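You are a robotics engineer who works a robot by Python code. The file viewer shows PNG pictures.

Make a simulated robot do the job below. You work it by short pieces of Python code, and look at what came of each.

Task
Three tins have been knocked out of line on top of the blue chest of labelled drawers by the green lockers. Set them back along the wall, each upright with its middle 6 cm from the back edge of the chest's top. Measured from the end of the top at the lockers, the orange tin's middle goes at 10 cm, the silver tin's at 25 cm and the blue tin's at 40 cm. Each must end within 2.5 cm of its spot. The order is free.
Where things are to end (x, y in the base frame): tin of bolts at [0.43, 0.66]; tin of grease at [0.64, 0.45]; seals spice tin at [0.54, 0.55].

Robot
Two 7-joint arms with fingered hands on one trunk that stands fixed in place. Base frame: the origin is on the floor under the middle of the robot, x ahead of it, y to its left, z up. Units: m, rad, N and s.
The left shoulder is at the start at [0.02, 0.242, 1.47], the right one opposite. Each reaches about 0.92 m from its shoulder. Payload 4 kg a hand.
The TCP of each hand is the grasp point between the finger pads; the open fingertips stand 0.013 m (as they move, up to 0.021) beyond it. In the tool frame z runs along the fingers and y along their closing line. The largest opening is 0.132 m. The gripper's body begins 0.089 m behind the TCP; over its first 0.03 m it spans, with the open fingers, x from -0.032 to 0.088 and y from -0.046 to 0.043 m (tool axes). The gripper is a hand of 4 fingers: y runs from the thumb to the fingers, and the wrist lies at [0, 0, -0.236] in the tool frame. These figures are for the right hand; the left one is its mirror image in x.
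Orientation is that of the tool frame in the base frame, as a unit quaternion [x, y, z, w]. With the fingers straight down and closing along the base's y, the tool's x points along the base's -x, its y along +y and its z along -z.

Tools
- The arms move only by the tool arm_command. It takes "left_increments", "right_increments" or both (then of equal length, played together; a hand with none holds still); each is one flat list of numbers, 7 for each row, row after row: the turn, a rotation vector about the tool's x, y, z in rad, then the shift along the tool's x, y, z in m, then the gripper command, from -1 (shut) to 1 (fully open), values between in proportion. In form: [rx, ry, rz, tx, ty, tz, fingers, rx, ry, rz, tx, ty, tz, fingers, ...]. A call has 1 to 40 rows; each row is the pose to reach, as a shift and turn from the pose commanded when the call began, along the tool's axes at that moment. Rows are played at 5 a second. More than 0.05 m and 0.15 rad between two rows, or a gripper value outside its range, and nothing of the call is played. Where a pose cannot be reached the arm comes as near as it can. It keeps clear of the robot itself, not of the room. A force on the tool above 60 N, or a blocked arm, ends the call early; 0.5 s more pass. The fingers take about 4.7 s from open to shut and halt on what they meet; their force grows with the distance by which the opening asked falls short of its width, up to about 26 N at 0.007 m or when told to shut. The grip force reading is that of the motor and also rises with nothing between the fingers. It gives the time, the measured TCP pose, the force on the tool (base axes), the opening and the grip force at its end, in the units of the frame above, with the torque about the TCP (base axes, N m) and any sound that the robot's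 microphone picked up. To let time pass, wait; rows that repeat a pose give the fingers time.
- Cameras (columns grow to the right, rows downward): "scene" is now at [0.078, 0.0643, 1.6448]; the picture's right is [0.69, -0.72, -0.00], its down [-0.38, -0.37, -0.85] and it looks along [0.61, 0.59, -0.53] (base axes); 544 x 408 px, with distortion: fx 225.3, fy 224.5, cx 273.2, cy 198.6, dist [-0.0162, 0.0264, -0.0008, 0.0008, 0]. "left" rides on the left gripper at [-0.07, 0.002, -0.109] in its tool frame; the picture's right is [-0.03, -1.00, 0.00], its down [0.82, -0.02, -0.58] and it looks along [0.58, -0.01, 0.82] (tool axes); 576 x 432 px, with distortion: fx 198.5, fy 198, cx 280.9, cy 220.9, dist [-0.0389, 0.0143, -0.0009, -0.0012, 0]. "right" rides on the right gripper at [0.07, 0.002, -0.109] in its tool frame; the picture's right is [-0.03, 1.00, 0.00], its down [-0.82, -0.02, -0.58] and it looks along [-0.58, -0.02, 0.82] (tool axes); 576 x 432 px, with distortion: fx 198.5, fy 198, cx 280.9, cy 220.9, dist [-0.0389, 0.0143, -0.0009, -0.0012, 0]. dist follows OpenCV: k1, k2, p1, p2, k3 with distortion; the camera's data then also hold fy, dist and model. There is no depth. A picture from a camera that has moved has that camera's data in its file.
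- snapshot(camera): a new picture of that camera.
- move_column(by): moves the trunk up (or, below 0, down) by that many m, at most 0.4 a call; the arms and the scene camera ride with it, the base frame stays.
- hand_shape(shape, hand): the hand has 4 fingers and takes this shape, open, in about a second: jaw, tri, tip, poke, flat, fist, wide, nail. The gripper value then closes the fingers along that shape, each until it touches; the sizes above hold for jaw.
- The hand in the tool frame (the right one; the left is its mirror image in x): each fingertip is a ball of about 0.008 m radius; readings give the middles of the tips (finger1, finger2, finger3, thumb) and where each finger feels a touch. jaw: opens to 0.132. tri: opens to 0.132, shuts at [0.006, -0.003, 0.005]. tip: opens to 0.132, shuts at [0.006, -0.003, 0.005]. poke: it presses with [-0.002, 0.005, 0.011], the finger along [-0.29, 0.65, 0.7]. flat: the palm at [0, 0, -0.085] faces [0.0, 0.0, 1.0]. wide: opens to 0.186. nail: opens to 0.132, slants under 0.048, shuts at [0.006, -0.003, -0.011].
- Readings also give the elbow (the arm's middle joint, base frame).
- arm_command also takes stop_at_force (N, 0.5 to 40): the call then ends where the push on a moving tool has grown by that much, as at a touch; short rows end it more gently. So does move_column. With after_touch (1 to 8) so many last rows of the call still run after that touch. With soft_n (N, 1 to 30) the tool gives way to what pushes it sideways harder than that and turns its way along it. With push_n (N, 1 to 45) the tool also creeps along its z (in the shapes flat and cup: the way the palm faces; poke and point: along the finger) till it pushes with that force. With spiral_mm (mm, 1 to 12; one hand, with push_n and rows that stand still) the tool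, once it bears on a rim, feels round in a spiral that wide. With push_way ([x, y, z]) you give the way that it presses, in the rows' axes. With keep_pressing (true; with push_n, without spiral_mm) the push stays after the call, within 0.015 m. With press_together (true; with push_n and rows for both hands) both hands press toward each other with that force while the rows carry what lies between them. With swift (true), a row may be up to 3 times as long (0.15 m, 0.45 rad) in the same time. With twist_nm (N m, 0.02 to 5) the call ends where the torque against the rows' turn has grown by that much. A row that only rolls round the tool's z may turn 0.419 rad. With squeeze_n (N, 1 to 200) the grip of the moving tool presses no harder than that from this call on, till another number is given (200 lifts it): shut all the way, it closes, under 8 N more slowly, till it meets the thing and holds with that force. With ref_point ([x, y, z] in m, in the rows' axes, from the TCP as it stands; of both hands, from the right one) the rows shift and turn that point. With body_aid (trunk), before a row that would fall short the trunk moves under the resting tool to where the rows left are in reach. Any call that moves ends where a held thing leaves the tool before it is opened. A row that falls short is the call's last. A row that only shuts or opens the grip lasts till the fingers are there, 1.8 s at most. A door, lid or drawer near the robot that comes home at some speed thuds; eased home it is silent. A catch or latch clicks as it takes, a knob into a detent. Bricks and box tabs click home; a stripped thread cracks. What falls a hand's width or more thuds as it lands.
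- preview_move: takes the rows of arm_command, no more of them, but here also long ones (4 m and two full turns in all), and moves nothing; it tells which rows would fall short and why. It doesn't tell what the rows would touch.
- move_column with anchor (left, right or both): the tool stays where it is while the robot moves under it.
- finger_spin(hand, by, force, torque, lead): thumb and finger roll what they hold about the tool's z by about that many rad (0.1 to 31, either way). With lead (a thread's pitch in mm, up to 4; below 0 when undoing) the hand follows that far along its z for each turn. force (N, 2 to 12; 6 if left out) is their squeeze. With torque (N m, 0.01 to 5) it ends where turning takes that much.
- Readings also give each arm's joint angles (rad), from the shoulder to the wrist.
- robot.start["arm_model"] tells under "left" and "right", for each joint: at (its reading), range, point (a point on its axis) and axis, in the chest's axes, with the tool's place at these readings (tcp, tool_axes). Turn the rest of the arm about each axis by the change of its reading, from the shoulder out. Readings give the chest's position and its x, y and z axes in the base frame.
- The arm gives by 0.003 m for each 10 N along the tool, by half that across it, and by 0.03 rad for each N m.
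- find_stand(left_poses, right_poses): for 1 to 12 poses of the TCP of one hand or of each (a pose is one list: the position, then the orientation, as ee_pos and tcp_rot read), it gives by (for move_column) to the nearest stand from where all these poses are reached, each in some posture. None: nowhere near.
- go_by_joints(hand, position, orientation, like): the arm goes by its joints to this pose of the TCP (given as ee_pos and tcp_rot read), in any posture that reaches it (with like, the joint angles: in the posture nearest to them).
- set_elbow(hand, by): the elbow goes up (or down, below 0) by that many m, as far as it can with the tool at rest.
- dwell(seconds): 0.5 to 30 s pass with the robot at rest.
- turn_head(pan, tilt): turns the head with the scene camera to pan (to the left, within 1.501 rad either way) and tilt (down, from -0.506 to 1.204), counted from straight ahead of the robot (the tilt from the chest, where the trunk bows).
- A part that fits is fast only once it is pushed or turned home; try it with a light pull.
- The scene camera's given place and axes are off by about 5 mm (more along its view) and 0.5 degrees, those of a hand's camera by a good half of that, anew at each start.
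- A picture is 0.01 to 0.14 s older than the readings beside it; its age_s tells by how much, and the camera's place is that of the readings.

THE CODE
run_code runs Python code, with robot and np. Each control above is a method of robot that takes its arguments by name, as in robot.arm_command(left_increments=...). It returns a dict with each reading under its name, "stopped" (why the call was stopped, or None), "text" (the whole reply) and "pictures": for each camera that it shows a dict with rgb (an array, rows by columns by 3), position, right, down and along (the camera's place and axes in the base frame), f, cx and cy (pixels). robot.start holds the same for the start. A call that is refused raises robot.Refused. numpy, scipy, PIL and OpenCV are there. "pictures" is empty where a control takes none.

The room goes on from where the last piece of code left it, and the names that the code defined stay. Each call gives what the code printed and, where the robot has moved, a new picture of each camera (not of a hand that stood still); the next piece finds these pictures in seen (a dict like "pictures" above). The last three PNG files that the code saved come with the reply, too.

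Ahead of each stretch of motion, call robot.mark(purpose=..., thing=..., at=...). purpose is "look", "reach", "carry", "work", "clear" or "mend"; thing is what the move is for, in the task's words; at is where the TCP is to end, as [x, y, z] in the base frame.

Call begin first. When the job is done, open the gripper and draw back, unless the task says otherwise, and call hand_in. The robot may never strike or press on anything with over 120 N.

Request:
begin()

```text
The code runs in /workdir/runs/start0.
clock: 0.0
left_ee_pos: [0.3313, 0.39, 1.4927]
left_tcp_rot: [0.0, 1.0, 0.0, 0.0]
left_contact_force: [-0.6, 0.0, -0.7]
left_wrist_torque: [0.01, -0.02, 0.0]
left_width: 0.1322
left_grasp_force: 0.0
left_shape: jaw
left_fingertips: [[-0.0177, 0.0735, 0.0051], [0.0179, 0.0738, 0.0049], [0.0181, -0.0748, 0.0049], [-0.0181, -0.0741, 0.0055]]
left_joint angles: [0.065, 2.182, 0.332, 1.96, -0.855, 1.655, -1.065]
left_elbow: [0.0384, 0.5271, 1.6813]
right_ee_pos: [0.3982, 0.0366, 1.528]
right_tcp_rot: [0.0, 1.0, -0.001, 0.0]
right_contact_force: [-0.3, 0.7, 0.7]
right_wrist_torque: [0.01, 0.03, 0.0]
right_width: 0.132
right_grasp_force: 0.0
right_shape: jaw
right_fingertips: [[0.0177, 0.0741, 0.006], [-0.0182, 0.0741, 0.0044], [-0.0189, -0.0737, 0.0048], [0.0179, -0.0727, 0.0057]]
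right_joint angles: [1.981, 0.112, -1.216, 1.435, 1.957, -1.993, -0.091]
right_elbow: [0.3392, -0.2506, 1.6226]
trunk travel left (down, up): [-0.696, 0.06]
chest position: [0.0006, -0.0001, 1.4687]
chest axes: [[1.0, -0.0003, -0.0017], [0.0003, 1.0, -0.0001], [0.0017, 0.0001, 1.0]]
head pan, tilt: [0.768, 0.562]
at 0 s; pictures: scene, right, left
```

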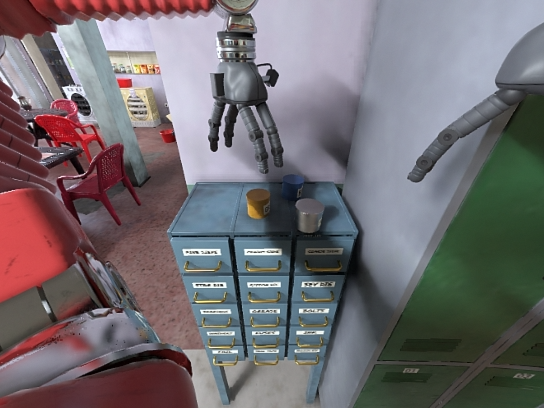

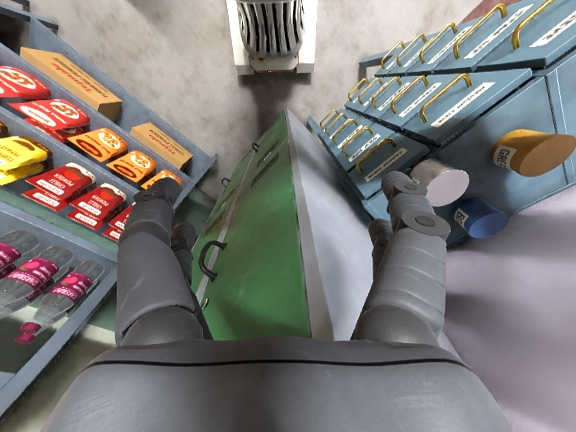

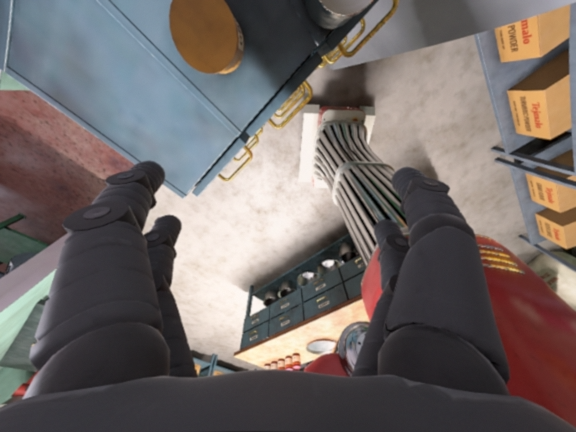

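```python
from PIL import Image
import cv2, os
S=robot.start
print(S.keys())
P0=S['pictures']
for k,p in P0.items():
    print(k,{a:(b if a!='rgb' else b.shape) for a,b in p.items()})
print(S['arm_model'])
def crop(p,x0,y0,x1,y1,s,name,grid=10):
    im=Image.fromarray(np.asarray(p['rgb']).astype(np.uint8)).crop((x0,y0,x1,y1)).resize(((x1-x0)*s,(y1-y0)*s),Image.BICUBIC)
    a=np.array(im)
    if grid:
        for x in range((x0//grid+1)*grid,x1,grid):
            X=int((x-x0+0.5)*s); cv2.line(a,(X,0),(X,8),(255,255,0),1)
            if x%(2*grid)==0: cv2.putText(a,str(x),(X-12,20),0,0.4,(255,255,0),1)
        for y in range((y0//grid+1)*grid,y1,grid):
            Y=int((y-y0+0.5)*s); cv2.line(a,(0,Y),(8,Y),(255,255,0),1)
            cv2.putText(a,str(y),(10,Y+4),0,0.4,(255,255,0),1)
    Image.fromarray(a).save(name)
crop(P0['scene'],160,160,370,280,6,'a.png')
crop(P0['right'],380,90,576,260,6,'b.png')
crop(P0['left'],0,0,420,220,3,'c.png',20)
```

```text
dict_keys(['stopped', 'text', 'clock', 'left_ee_pos', 'left_tcp_rot', 'left_contact_force', 'left_wrist_torque', 'left_width', 'left_grasp_force', 'left_shape', 'left_fingertips', 'left_joint angles', 'left_elbow', 'right_ee_pos', 'right_tcp_rot', 'right_contact_force', 'right_wrist_torque', 'right_width', 'right_grasp_force', 'right_shape', 'right_fingertips', 'right_joint angles', 'right_elbow', 'trunk travel left (down, up)', 'chest position', 'chest axes', 'head pan, tilt', 'pictures', 'arm_model'])
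scene {'position': array([0.078 , 0.0643, 1.6448]), 'right': array([ 6.946e-01, -7.194e-01, -4.000e-04]), 'down': array([-0.3839, -0.3702, -0.8459]), 'along': array([ 0.6084,  0.5878, -0.5333]), 'f': 225.3, 'cx': 273.2, 'cy': 198.6, 'fy': 224.5, 'dist': array([-0.0162,  0.0264, -0.0008,  0.0008,  0.    ]), 'model': 'radial', 'age_s': 0.1, 'rgb': (408, 544, 3)}
right {'position': array([0.3273, 0.0389, 1.6356]), 'right': array([ 2.600e-02,  9.997e-01, -9.000e-04]), 'down': array([ 0.8152, -0.0206,  0.5789]), 'along': array([ 0.5787, -0.0158, -0.8154]), 'f': 198.5, 'cx': 280.9, 'cy': 220.9, 'fy': 198.0, 'dist': array([-0.0389,  0.0143, -0.0009, -0.0012,  0.    ]), 'model': 'radial', 'age_s': 0.093, 'rgb': (432, 576, 3)}
left {'position': array([0.4002, 0.3917, 1.6004]), 'right': array([ 0.0241, -0.9997,  0.0018]), 'down': array([-0.8157, -0.0186,  0.5783]), 'along': array([-0.5781, -0.0153, -0.8158]), 'f': 198.5, 'cx': 280.9, 'cy': 220.9, 'fy': 198.0, 'dist': array([-0.0389,  0.0143, -0.0009, -0.0012,  0.    ]), 'model': 'radial', 'age_s': 0.093, 'rgb': (432, 576, 3)}
{'left': {'at': [0.06493, 2.18236, 0.33091, 1.96053, -0.85486, 1.65457, -1.06378], 'range': [[-1.15192, 2.96706], [-0.40143, 2.56563], [-2.56563, 2.56563], [0.03491, 2.51327], [-2.86234, 2.86234], [-2.00713, 2.00713], [-3.00197, 3.00197]], 'point': [[0.0191, 0.1703, 0.0015], [0.0191, 0.2423, 0.0015], [0.0151, 0.3292, 0.0623], [0.0344, 0.526, 0.2142], [0.1351, 0.4967, 0.2433], [0.3285, 0.3894, 0.2622], [0.3286, 0.3894, 0.2072]], 'axis': [[0.0, -1.0, -0.0001], [0.9979, 0.0, 0.0655], [0.0376, -0.8187, -0.573], [0.3749, 0.5431, -0.7513], [-0.8711, 0.4836, -0.0852], [0.4853, 0.8743, 0.0006], [-0.0015, 0.0002, 1.0]], 'slides': [False, False, False, False, False, False, False], 'tcp': [0.3288, 0.3893, 0.0259], 'tool_axes':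 [[-1.0, -0.0002, -0.0015], [-0.0002, 1.0, -0.0002], [0.0015, -0.0002, -1.0]]}, 'right': {'at': [1.98077, 0.11222, -1.21719, 1.43466, 1.95564, -1.99334, -0.09058], 'range': [[-1.15192, 2.96706], [-0.40143, 2.56563], [-2.56563, 2.56563], [0.03491, 2.51327], [-2.86234, 2.86234], [-2.00713, 2.00713], [-3.00197, 3.00197]], 'point': [[0.0191, -0.1705, 0.0015], [0.0191, -0.2425, 0.0015], [0.1157, -0.2544, 0.0436], [0.3399, -0.2533, 0.1529], [0.3765, -0.1658, 0.2063], [0.3948, 0.0358, 0.2973], [0.3949, 0.0358, 0.2423]], 'axis': [[0.0, -1.0, -0.0001], [0.3992, 0.0, -0.9169], [0.9111, -0.1121, 0.3967], [-0.4101, -0.3442, 0.8446], [0.0821, 0.9084, 0.41], [0.9959, -0.0909, 0.0019], [0.0019, -0.0002, -1.0]], 'slides': [False, False, False, False, False, False, False], 'tcp': [0.3952, 0.0358, 0.061], 'tool_axes': [[-1.0, 0.0004, -0.0019], [0.0004, 1.0, -0.0002], [0.0019, -0.0002, -1.0]]}}
at 0 s; pictures: a.png, b.png, c.png
```

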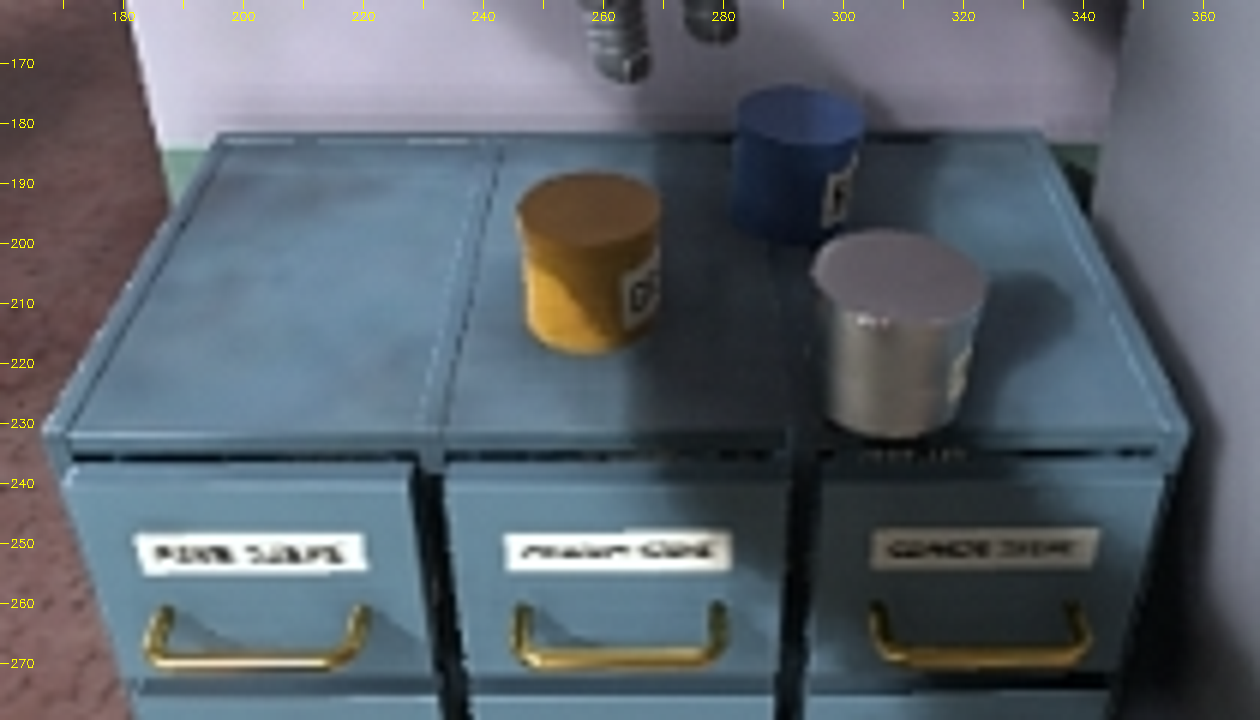

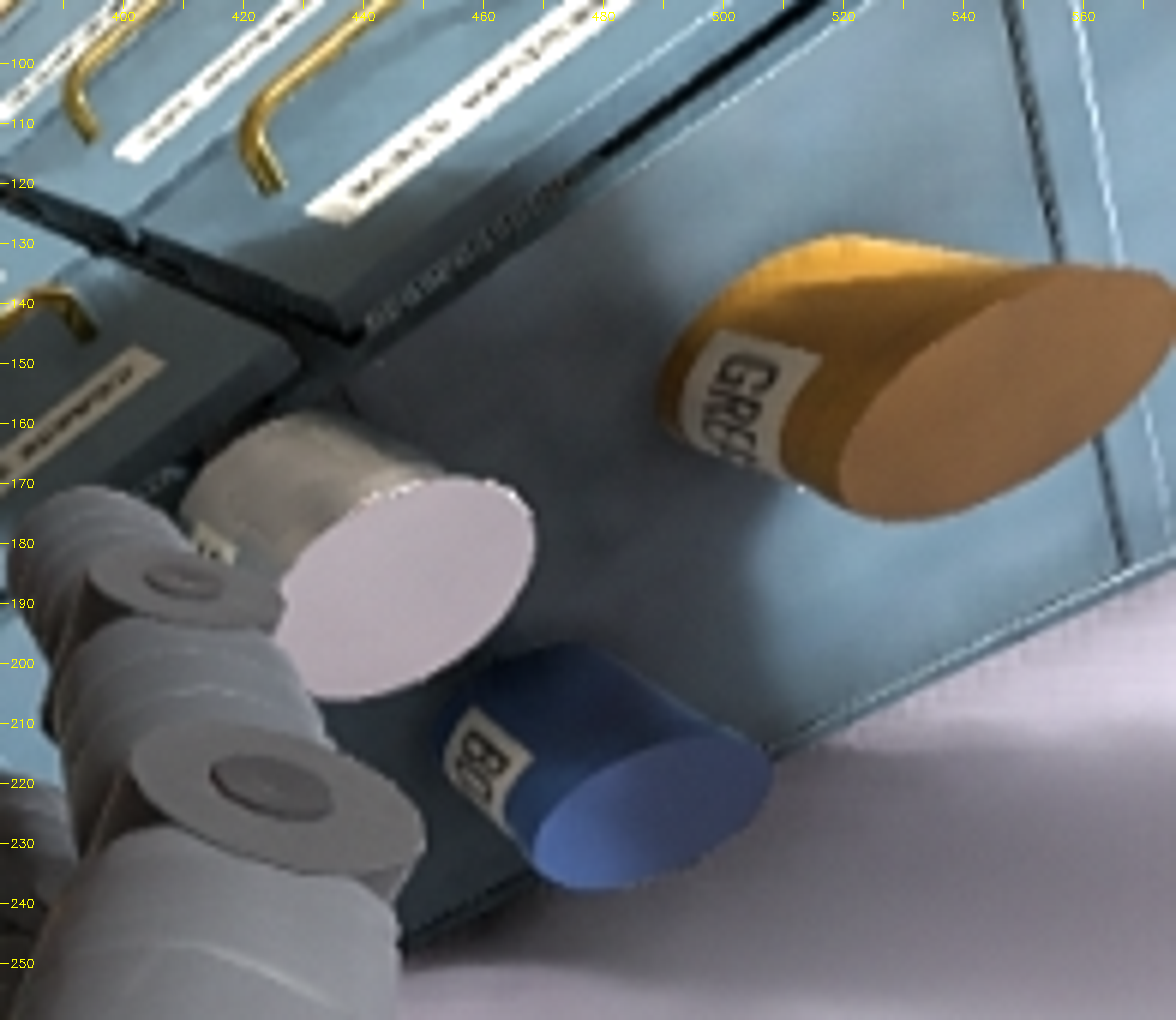

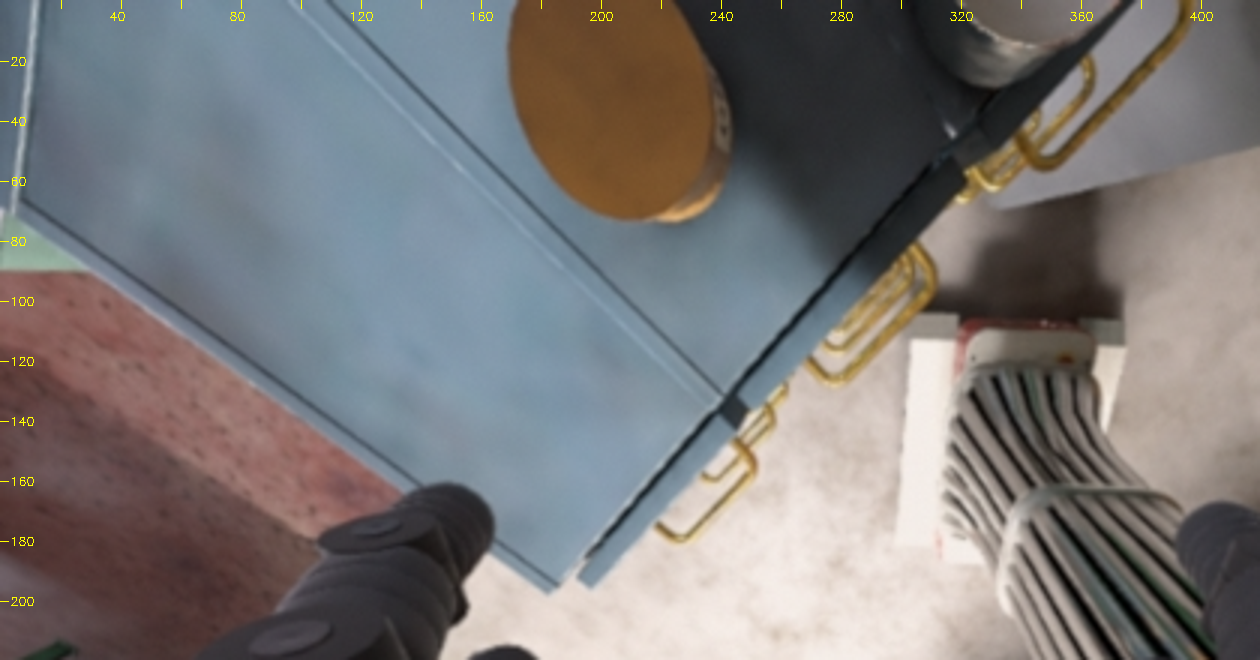

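```python
from scipy.spatial.transform import Rotation as Rot
from scipy.optimize import least_squares
np.set_printoptions(precision=4,suppress=True)
def K(p): return np.array([[p['f'],0,p['cx']],[0,p['fy'],p['cy']],[0,0,1]])
def Rc(p): return np.array([p['right'],p['down'],p['along']])
def ray(p,u,v):
    n=cv2.undistortPointsIter(np.array([[[u,v]]],float),K(p),np.array(p['dist']),None,None,(3,100,1e-9))[0,0]
    d=Rc(p).T@np.array([n[0],n[1],1]); return d/np.linalg.norm(d)
def proj(p,X):
    X=np.atleast_2d(X); c=(X-p['position'])@Rc(p).T
    return cv2.projectPoints(c.reshape(-1,1,3),np.zeros(3),np.zeros(3),K(p),np.array(p['dist']))[0].reshape(-1,2)
def atz(p,u,v,z):
    d=ray(p,u,v); return p['position']+d*(z-p['position'][2])/d[2]
def tri(obs):
    A=np.zeros((3,3));b=np.zeros(3)
    for p,u,v in obs:
        d=ray(p,u,v);M=np.eye(3)-np.outer(d,d);A+=M;b+=M@p['position']
    X=np.linalg.solve(A,b)
    return X,[np.round(proj(p,X)[0]-[u,v],1) for p,u,v in obs]
s,r,l=P0['scene'],P0['right'],P0['left']
print('orange top',tri([(s,257.6,194.3),(r,547,154.5),(l,204,28)]))
print('silver top',tri([(s,309,205.3),(r,446,187.5)]))
print('blue top',tri([(s,292.7,178.5),(r,488,225)]))
print('front left corner',tri([(s,167,231.5),(l,183,197)]))
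print('back left corner',tri([(s,196,181.5),(l,0,68)]))
print('div front',tri([(s,232,231.5),(l,241,133)]))
print('div back',tri([(s,243,183),(r,567,183)]))
print('div2 front',tri([(s,293,231.5),(l,318,47),(r,435,153)]))
```

```text
orange top (array([0.4404, 0.4747, 1.3136]), [array([0.3, 0.5]), array([-1.7,  4. ]), array([0.2, 7.7])])
silver top (array([0.4865, 0.3301, 1.3207]), [array([0.3, 0.6]), array([1.2, 0.4])])
blue top (array([0.5738, 0.4574, 1.3204]), [array([0.2, 0.6]), array([1.1, 0.5])])
front left corner (array([0.2098, 0.5793, 1.2569]), [array([0.1, 0. ]), array([-0.1,  0.1])])
back left corner (array([0.4045, 0.7702, 1.2614]), [array([ 0., -0.]), array([-0.,  0.])])
div front (array([0.3293, 0.4552, 1.2571]), [array([0.6, 0.1]), array([-0.7,  0.7])])
div back (array([0.5146, 0.635 , 1.2599]), [array([0.3, 0.7]), array([2.3, 0.6])])
div2 front (array([0.4441, 0.3415, 1.2502]), [array([1. , 1.2]), array([ 0.4, -2.4]), array([ 3., -1.])])
at 0 s; pictures: none, as the robot has not moved
```

```python
ZT=1.257
for nm,uv in dict(FL=(167,231.5),BL=(196,181.5),BR=(333,181.5),FR=(357.5,231)).items(): print(nm,atz(s,*uv,ZT))
crop(s,236,165,336,240,12,'a.png')
crop(r,400,120,576,250,7,'b.png')
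crop(l,150,0,390,100,5,'c.png')
```

```text
FL [0.2096 0.5795 1.257 ]
BL [0.4082 0.7784 1.257 ]
BR [0.7577 0.4157 1.257 ]
FR [0.5588 0.2208 1.257 ]
at 0 s; pictures: a.png, b.png, c.png
```

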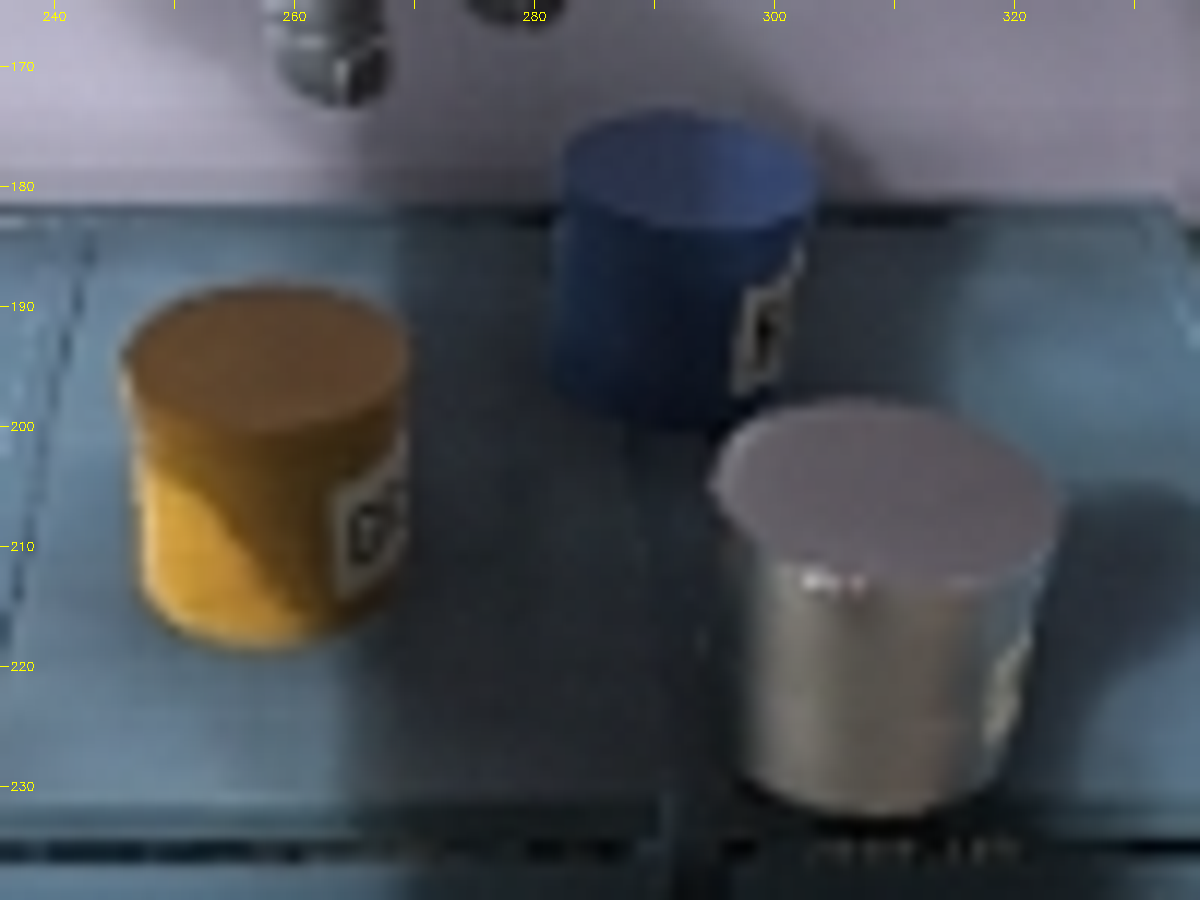

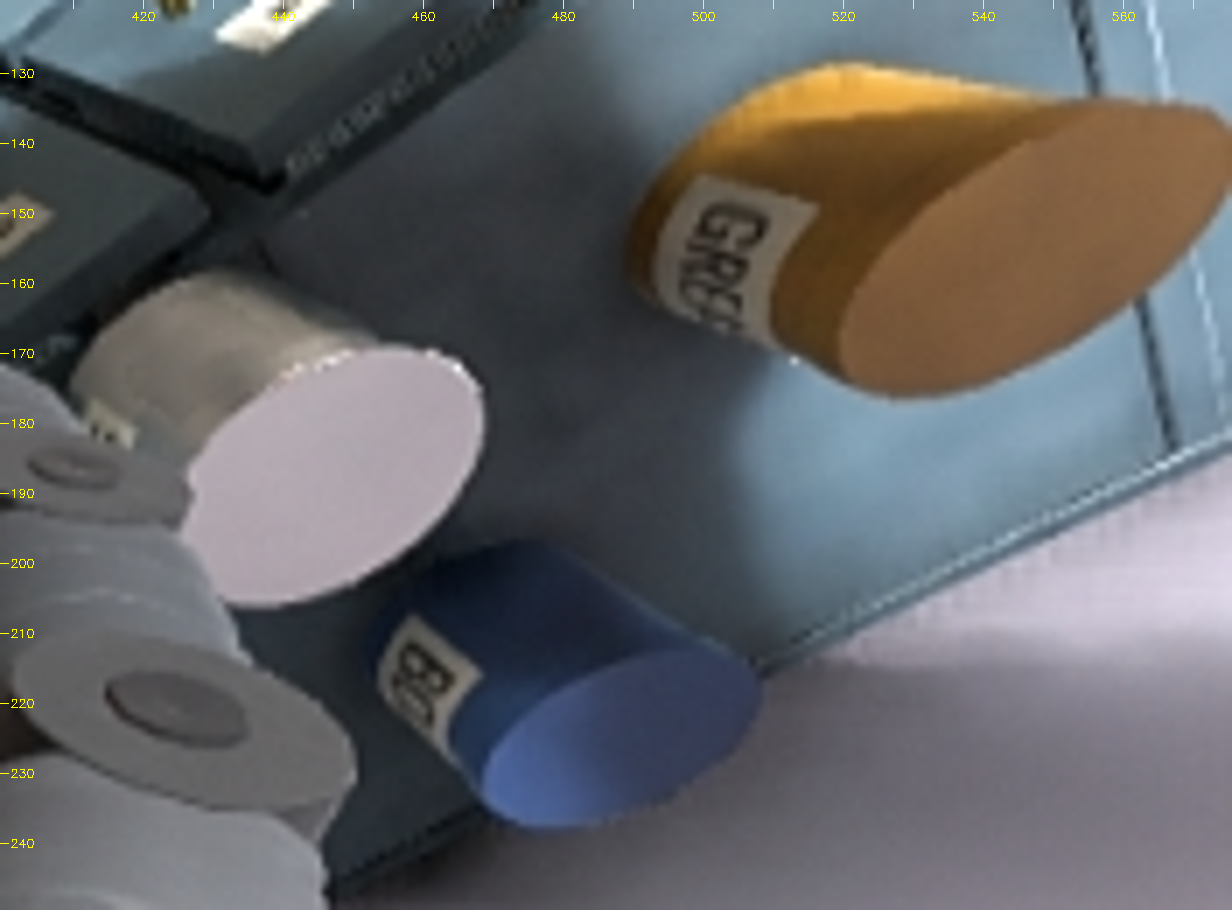

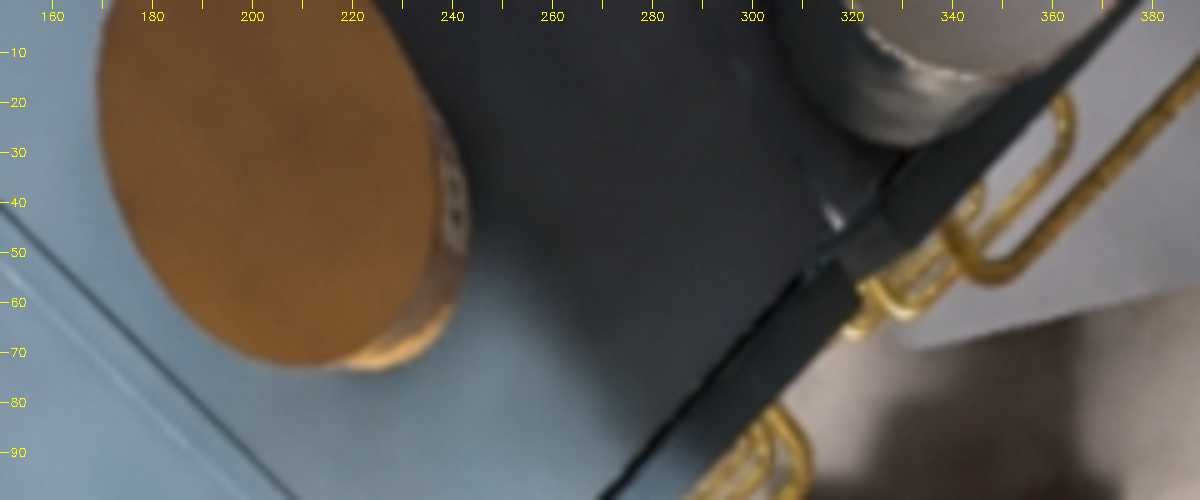

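```python
def px(pts,x0,y0,sc): return [(x0+x/sc-0.5,y0+y/sc-0.5) for x,y in pts]
rim={
'orange':[(s,px([(122,360),(160,315),(210,292),(275,283),(340,294),(390,320),(411,355),(385,398),(330,422),(260,431),(190,420),(140,395)],236,165,12)),
 (r,px([(838,340),(852,285),(900,220),(970,165),(1050,120),(1130,101),(1200,107),(1215,215),(1160,280),(1080,340),(990,383),(910,397),(855,382)],400,120,7)),
 (l,px([(112,5),(97,90),(112,180),(150,265),(210,335),(295,367),(370,340),(420,270),(437,190),(420,90),(378,8)],150,0,5))],
'silver':[(s,px([(712,482),(740,432),(800,403),(870,397),(950,415),(1020,455),(1062,512),(1030,565),(950,588),(860,580),(790,558),(735,525)],236,165,12)),
 (r,px([(190,470),(230,420),(290,378),(350,352),(410,346),(462,365),(484,420),(465,485),(410,548),(340,590),(265,606),(215,595)],400,120,7)),
 (l,px([(852,5),(885,47),(950,76),(1020,70),(1075,40)],150,0,5))],
'blue':[(s,px([(563,165),(600,125),(675,110),(750,122),(800,150),(819,185),(790,218),(710,230),(630,218),(580,195)],236,165,12)),
 (r,px([(483,780),(505,730),(560,688),(630,657),(690,650),(742,665),(762,700),(740,748),(680,792),(620,818),(550,828),(500,812)],400,120,7))]}
base={
'orange':[(s,px([(145,570),(175,622),(250,649),(330,636),(385,600)],236,165,12)),(r,px([(628,260),(650,195),(705,130),(770,83),(845,63)],400,120,7)),(l,px([(370,371),(430,348),(465,280)],150,0,5))],
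'silver':[(s,px([(745,745),(790,795),(875,817),(950,800),(998,750)],236,165,12)),(r,px([(72,385),(95,335),(150,292),(215,270)],400,120,7)),(l,px([(840,115),(905,146),(970,130)],150,0,5))],
'blue':[(s,px([(555,365),(590,405),(670,428),(740,418)],236,165,12)),(r,px([(365,650),(395,595),(450,555),(520,540)],400,120,7))]}
def fitc(obs,x0,fix=None):
    def f(x):
        o=[]
        for p,pts in obs:
            for u,v in pts:
                X=atz(p,u,v,x[2]); o.append(np.hypot(*(X[:2]-x[:2]))-x[3])
        if fix:
            for i,val in fix.items(): o.append(10*(x[i]-val))
        return o
    R=least_squares(f,x0); return R.x,np.std(R.fun)
T={}
for k,x0 in dict(orange=[.44,.47,1.32,.033],silver=[.487,.33,1.32,.035],blue=[.574,.457,1.32,.033]).items():
    x,e=fitc(rim[k],x0); T[k]=x; print(k,x,e)
    for o in rim[k]: print('   one cam',fitc([o],x,{2:x[2]}))
    print('  base',fitc(base[k],[x[0],x[1],1.257,x[3]],{0:x[0],1:x[1]}))
    print('  base',fitc(base[k],[x[0],x[1],1.257,x[3]],{0:x[0],1:x[1],3:x[3]}))
```

```text
orange [0.4399 0.4738 1.3147 0.0344] 0.002669836790255819
   one cam (array([0.4417, 0.4765, 1.3147, 0.0337]), np.float64(0.0004953451789591216))
   one cam (array([0.4366, 0.4711, 1.3147, 0.0346]), np.float64(0.0006817582259531594))
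   one cam (array([0.4431, 0.4745, 1.3147, 0.035 ]), np.float64(0.00034455015233770983))
  base (array([0.4399, 0.4738, 1.2534, 0.0325]), np.float64(0.001960914657226799))
  base (array([0.4399, 0.4739, 1.2554, 0.0343]), np.float64(0.00207718109235574))
silver [0.4906 0.3313 1.3195 0.036 ] 0.002444050280351855
   one cam (array([0.4907, 0.3334, 1.3195, 0.0365]), np.float64(0.0013171957097678924))
   one cam (array([0.4885, 0.3298, 1.3195, 0.0367]), np.float64(0.0003359975411396094))
   one cam (array([0.4963, 0.3293, 1.3195, 0.0377]), np.float64(0.00012877857386636103))
  base (array([0.4905, 0.3313, 1.2538, 0.0317]), np.float64(0.0024328262552088353))
  base (array([0.4906, 0.3313, 1.2594, 0.0359]), np.float64(0.0029140534433956798))
blue [0.5722 0.4533 1.3232 0.0338] 0.002144483597913258
   one cam (array([0.5725, 0.4559, 1.3232, 0.0334]), np.float64(0.0010993753618676412))
   one cam (array([0.5721, 0.4514, 1.3232, 0.0341]), np.float64(0.0015261395738022088))
  base (array([0.5722, 0.4533, 1.2675, 0.0371]), np.float64(0.0018709179912443))
  base (array([0.5722, 0.4533, 1.2647, 0.0338]), np.float64(0.002003726994385667))
at 0 s; pictures: none, as the robot has not moved
```

```python
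BR=np.array([0.7555,0.4135,ZT]); e=np.array([-0.694,0.720,0]); e/=np.linalg.norm(e); n=np.array([e[1],-e[0],0]); up=np.array([0,0,1.])
def ch(X): X=np.array(X)-BR; return np.array([X@e,X@n,X[2]])
def unch(a,b,h): return BR+a*e+b*n+h*up
for a in (.1,.25,.4): print(unch(a,-.06,0))
for k in T: print(k,ch(T[k][:3]))
print('wall foot',ch(atz(l,5,89.5,0)),ch(atz(l,25,89.5,0)))
print('locker foot L',ch(atz(l,332,69,0)),ch(atz(l,415,49,0)),ch(atz(l,470,35,0)))
print('locker foot R',ch(atz(r,287,110,0)))
crop(s,130,0,544,408,3,'a.png',20)
crop(r,200,40,576,400,3,'b.png',20)
crop(s,190,0,310,180,6,'c.png',10)
```

```text
[0.6429 0.4439 1.257 ]
[0.5388 0.5519 1.257 ]
[0.4347 0.6599 1.257 ]
orange [ 0.2624 -0.1853  0.0577]
silver [ 0.1247 -0.2478  0.0625]
blue [ 0.1559 -0.1043  0.0662]
wall foot [ 1.628  0.949 -1.257] [ 1.5312  0.8671 -1.257 ]
locker foot L [-0.0667 -0.4426 -1.257 ] [-0.5085 -0.7076 -1.257 ] [-0.7747 -0.8698 -1.257 ]
locker foot R [-0.0622 -0.419  -1.257 ]
at 0 s; pictures: a.png, b.png, c.png
```

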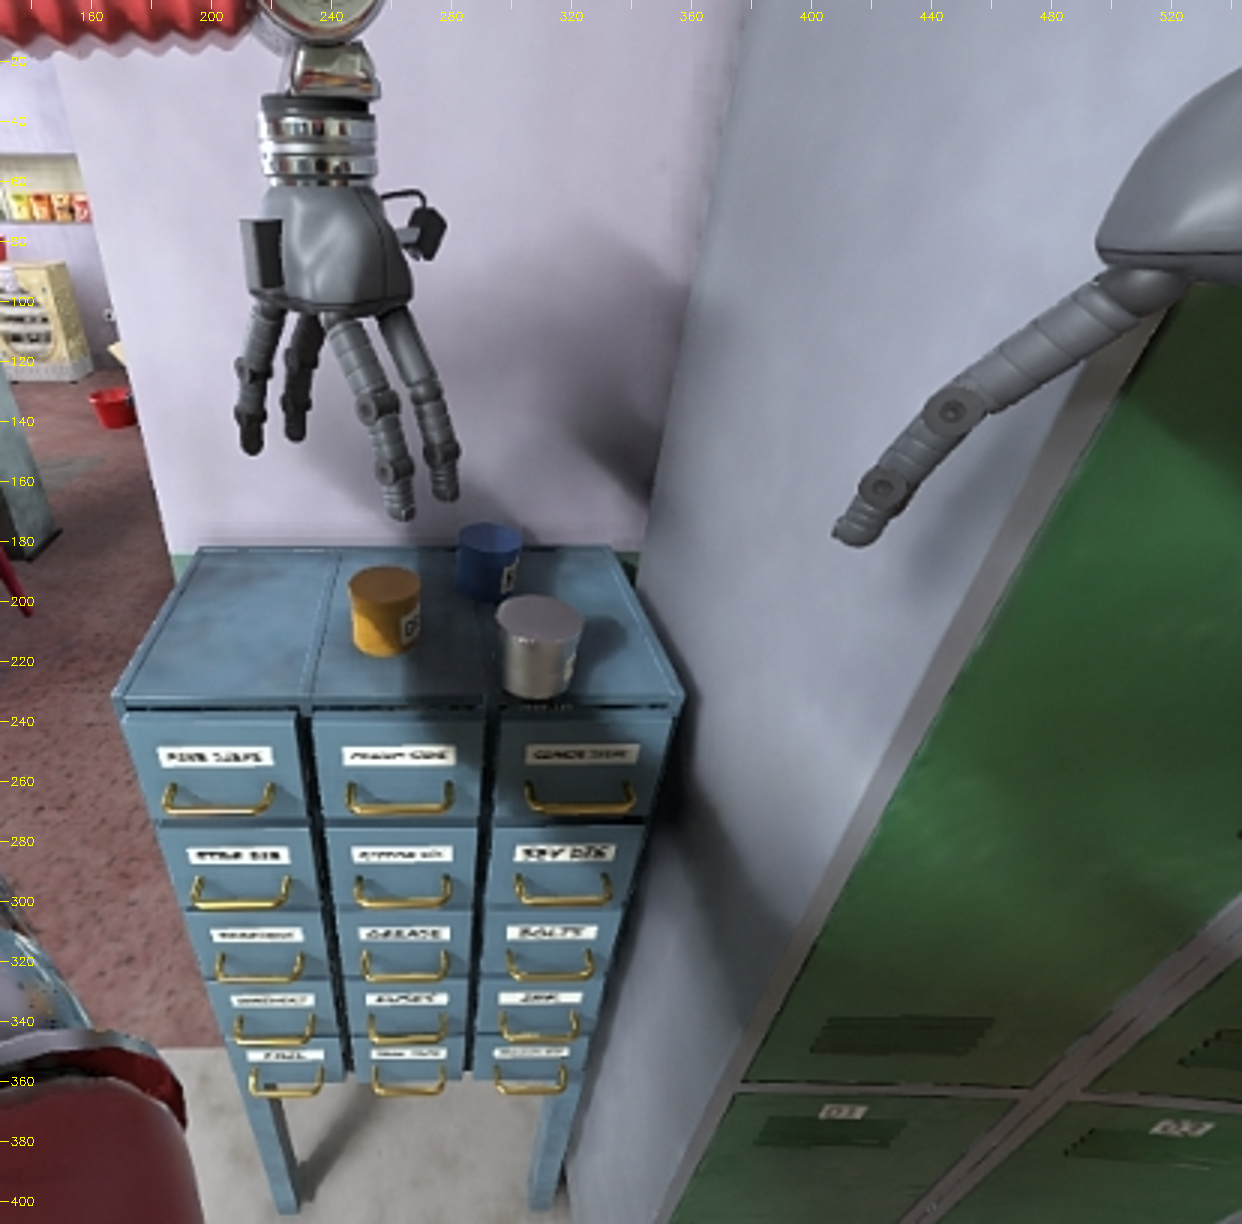

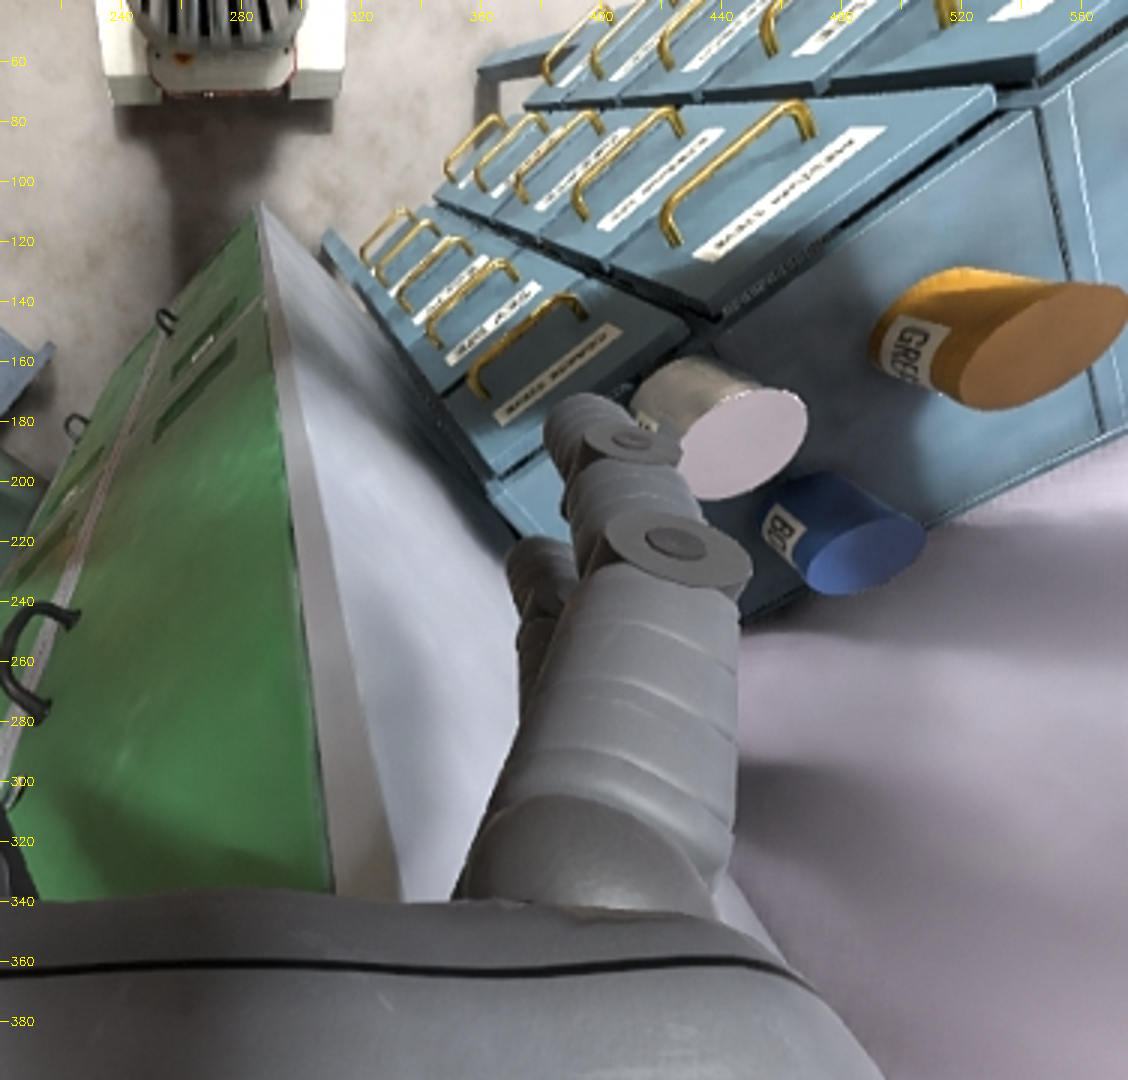

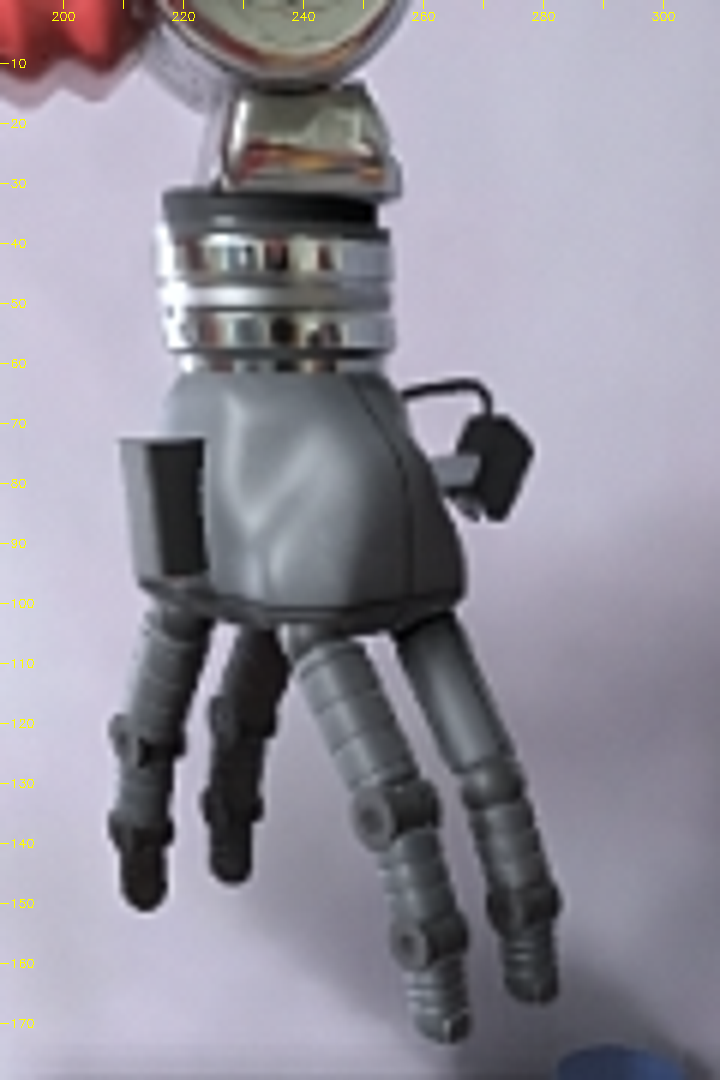

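```python
def vedge(obs):
    A=[];b=[]
    for p,u,v in obs:
        d=ray(p,u,v); m=np.array([-d[1],d[0]]); m/=np.linalg.norm(m); A.append(m); b.append(m@p['position'][:2])
    x=np.linalg.lstsq(np.array(A),np.array(b),rcond=None)[0]; return x,ch([*x,ZT])
print('wall end',vedge([(s,187.5,190),(s,174,120),(l,5,89.5),(l,25,89.5)]))
print('locker corner',vedge([(s,377,360),(s,515,105),(r,298,220),(r,311,335)]))
d=ray(s,342,185); 
for b in (0,.01,.02,.03):
    t=(b-ch(s['position'])[1])/(d@n); print(b,ch(s['position']+t*d))
def Rtool(tilt,yaw=0):
    # camera side toward the wall, fingers leaning toward the wall by tilt
    nn=Rot.from_rotvec(up*np.radians(yaw)).apply(n); t=np.radians(tilt)
    z=np.sin(t)*nn-np.cos(t)*up; y=np.cross(up,nn); x=np.cross(y,z)
    return Rot.from_matrix(np.array([x,y,z]).T)
cur_p=np.array(S['left_ee_pos']); cur_R=Rot.from_quat(S['left_tcp_rot'])
def rows_of(poses,p0,R0):
    o=[]
    for p,R,g in poses:
        o+=list((R0.inv()*R).as_rotvec())+list(R0.inv().apply(p-p0))+[g]
    return [float(v) for v in o]
for tilt in (20,25):
    Rg=Rtool(tilt)
    pts=[unch(.156,-.104,.13),unch(.156,-.104,.035),unch(.4,-.06,.12),unch(.4,-.06,.035),unch(.262,-.185,.035),unch(.1,-.06,.12),unch(.1,-.06,.035),unch(.125,-.248,.035),unch(.25,-.06,.035)]
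    print(robot.preview_move(left_increments=rows_of([(p,Rg,1) for p in pts],cur_p,cur_R))['text'])
```

```text
wall end (array([0.3806, 0.7933]), array([ 0.5336, -0.0063,  0.    ]))
locker corner (array([0.4972, 0.0594]), array([-0.0757, -0.4317,  0.    ]))
0 [-0.0343  0.     -0.013 ]
0.01 [-0.0378  0.01   -0.0184]
0.02 [-0.0413  0.02   -0.0239]
0.03 [-0.0447  0.03   -0.0294]
every row is in reach
left fingertips at the last pose, as now bent (base frame): [[0.5, 0.617, 1.294], [0.475, 0.594, 1.282], [0.578, 0.487, 1.282], [0.602, 0.511, 1.294]]
every row is in reach
left fingertips at the last pose, as now bent (base frame): [[0.499, 0.617, 1.296], [0.476, 0.595, 1.281], [0.579, 0.488, 1.281], [0.602, 0.511, 1.296]]
at 0 s; pictures: scene
```

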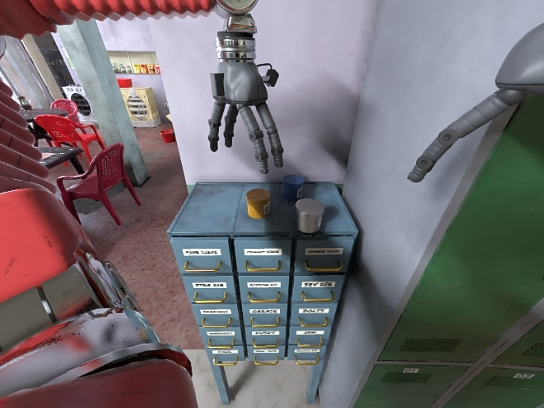

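```python
from scipy.spatial.transform import Slerp
from scipy.interpolate import BSpline
Rg=Rtool(25); zt=Rg.apply([0,0,1])
cmd=dict(p=cur_p.copy(),R=cur_R,g=1.0)
def G(w): return 2*w/0.132-1
def path(ctrl,R1=None,g1=None,step=0.03,nmin=4):
    P=np.array([cmd['p']]+list(ctrl)); k=min(2,len(P)-1)
    kn=np.r_[[0]*k,np.linspace(0,1,len(P)-k+1),[1]*k]
    C=BSpline(kn,P,k)(np.linspace(0,1,400)); L=np.r_[0,np.cumsum(np.linalg.norm(np.diff(C,axis=0),axis=1))]
    R1=cmd['R'] if R1 is None else R1; g1=cmd['g'] if g1 is None else g1
    ang=(cmd['R'].inv()*R1).magnitude()
    N=int(max(nmin,np.ceil(1.5*L[-1]/step),np.ceil(1.5*ang/0.12)))
    sl=Slerp([0,1],Rot.concatenate([cmd['R'],R1])); out=[]
    for i in range(1,N+1):
        t=i/N; u=min(1,3*t*t-2*t**3)
        out.append((np.array([np.interp(u*L[-1],L,C[:,j]) for j in range(3)]),sl(u),cmd['g']+(g1-cmd['g'])*t))
    return out
def show(o):
    print('stopped',o['stopped'],'| t',o['clock'],'| pos',o['left_ee_pos'],'ch',ch(o['left_ee_pos']),'| rot err',np.degrees((Rg.inv()*Rot.from_quat(o['left_tcp_rot'])).as_rotvec()))
    print('  F',o['left_contact_force'],'T',o['left_wrist_torque'],'w',o['left_width'],'grip',o['left_grasp_force'])
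def play(poses,**kw):
    o=robot.arm_command(left_increments=rows_of(poses,cmd['p'],cmd['R']),**kw)
    if o['stopped']: cmd.update(p=np.array(o['left_ee_pos']),R=Rot.from_quat(o['left_tcp_rot']),g=poses[-1][2])
    else: cmd.update(p=poses[-1][0].copy(),R=poses[-1][1],g=poses[-1][2])
    show(o); return o
def grasp_tcp(xy,h=0.031): return np.array([xy[0],xy[1],ZT+h])-0.012*zt
gb=grasp_tcp([0.574,0.456]); pre=gb-0.08*zt
robot.mark(purpose='reach',thing='blue tin of bolts',at=[float(v) for v in gb])
o=play(path([pre-0.06*zt,pre],Rg,G(0.10),step=0.035))
print(o['text'])
```

```text
stopped None | t 3.4 | pos [0.5453, 0.4296, 1.3723] ch [ 0.1575 -0.1402  0.1153] | rot err [-0.0994  0.0342  0.1915]
  F [-0.7, -0.5, 0.1] T [0.01, 0.04, 0.03] w 0.0985 grip 0.1
clock: 3.4
left_ee_pos: [0.5453, 0.4296, 1.3723]
left_tcp_rot: [-0.364, 0.906, 0.082, 0.2]
left_contact_force: [-0.7, -0.5, 0.1]
left_wrist_torque: [0.01, 0.04, 0.03]
left_width: 0.0985
left_grasp_force: 0.1
left_shape: jaw
left_fingertips: [[-0.0181, 0.0578, 0.0057], [0.0181, 0.0588, 0.0051], [0.0181, -0.0571, 0.0051], [-0.0181, -0.0584, 0.005]]
left_joint angles: [-0.55, 2.36, 0.445, 1.763, -1.405, 1.136, -0.154]
left_elbow: [0.1794, 0.4843, 1.6757]
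right_ee_pos: [0.3983, 0.0365, 1.5281]
right_tcp_rot: [0.0, 1.0, -0.001, -0.001]
right_contact_force: [-0.1, -0.5, 0.2]
right_wrist_torque: [-0.03, -0.01, 0.03]
right_width: 0.132
right_grasp_force: 0.2
right_shape: jaw
right_fingertips: [[0.0177, 0.0741, 0.006], [-0.0182, 0.0741, 0.0044], [-0.0189, -0.0737, 0.0048], [0.0179, -0.0727, 0.0057]]
right_joint angles: [1.981, 0.113, -1.216, 1.435, 1.957, -1.995, -0.091]
right_elbow: [0.3392, -0.2506, 1.6226]
left joints allow a turn about the tool's z of: [2.793, -3.142]
trunk travel left (down, up): [-0.696, 0.06]
chest position: [0.0008, 0.0, 1.4686]
chest axes: [[1.0, -0.0002, -0.0018], [0.0002, 1.0, -0.0001], [0.0018, 0.0001, 1.0]]
head pan, tilt: [0.768, 0.562]
at 3 s; pictures: scene, left
```

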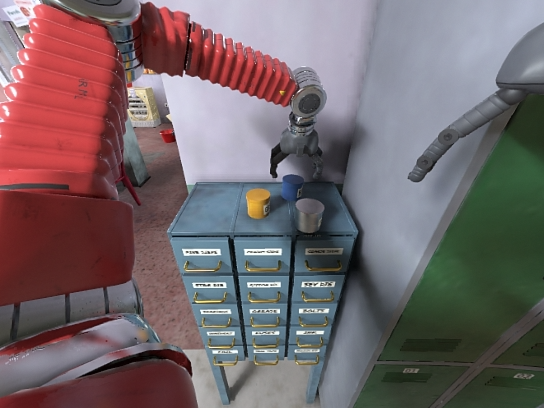

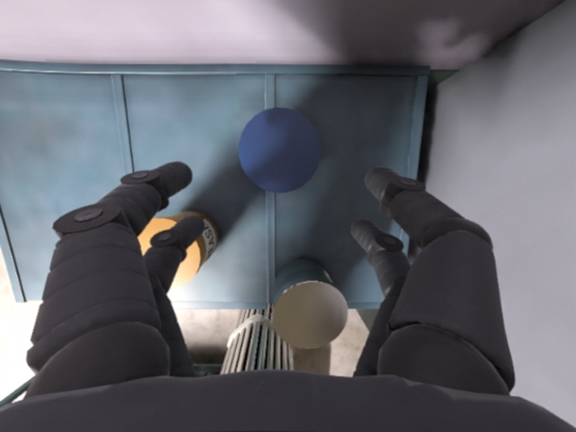

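```python
l1=seen['left']; s1=seen['scene']; print(l1['position'],ch(l1['position']))
crop(l1,200,50,460,210,5,'a.png')
crop(l1,120,190,440,360,4,'b.png')
crop(s1,240,100,360,240,8,'c.png')
```

```text
[0.5543 0.4428 1.5013] [ 0.1607 -0.1245  0.2443]
at 3 s; pictures: a.png, b.png, c.png
```

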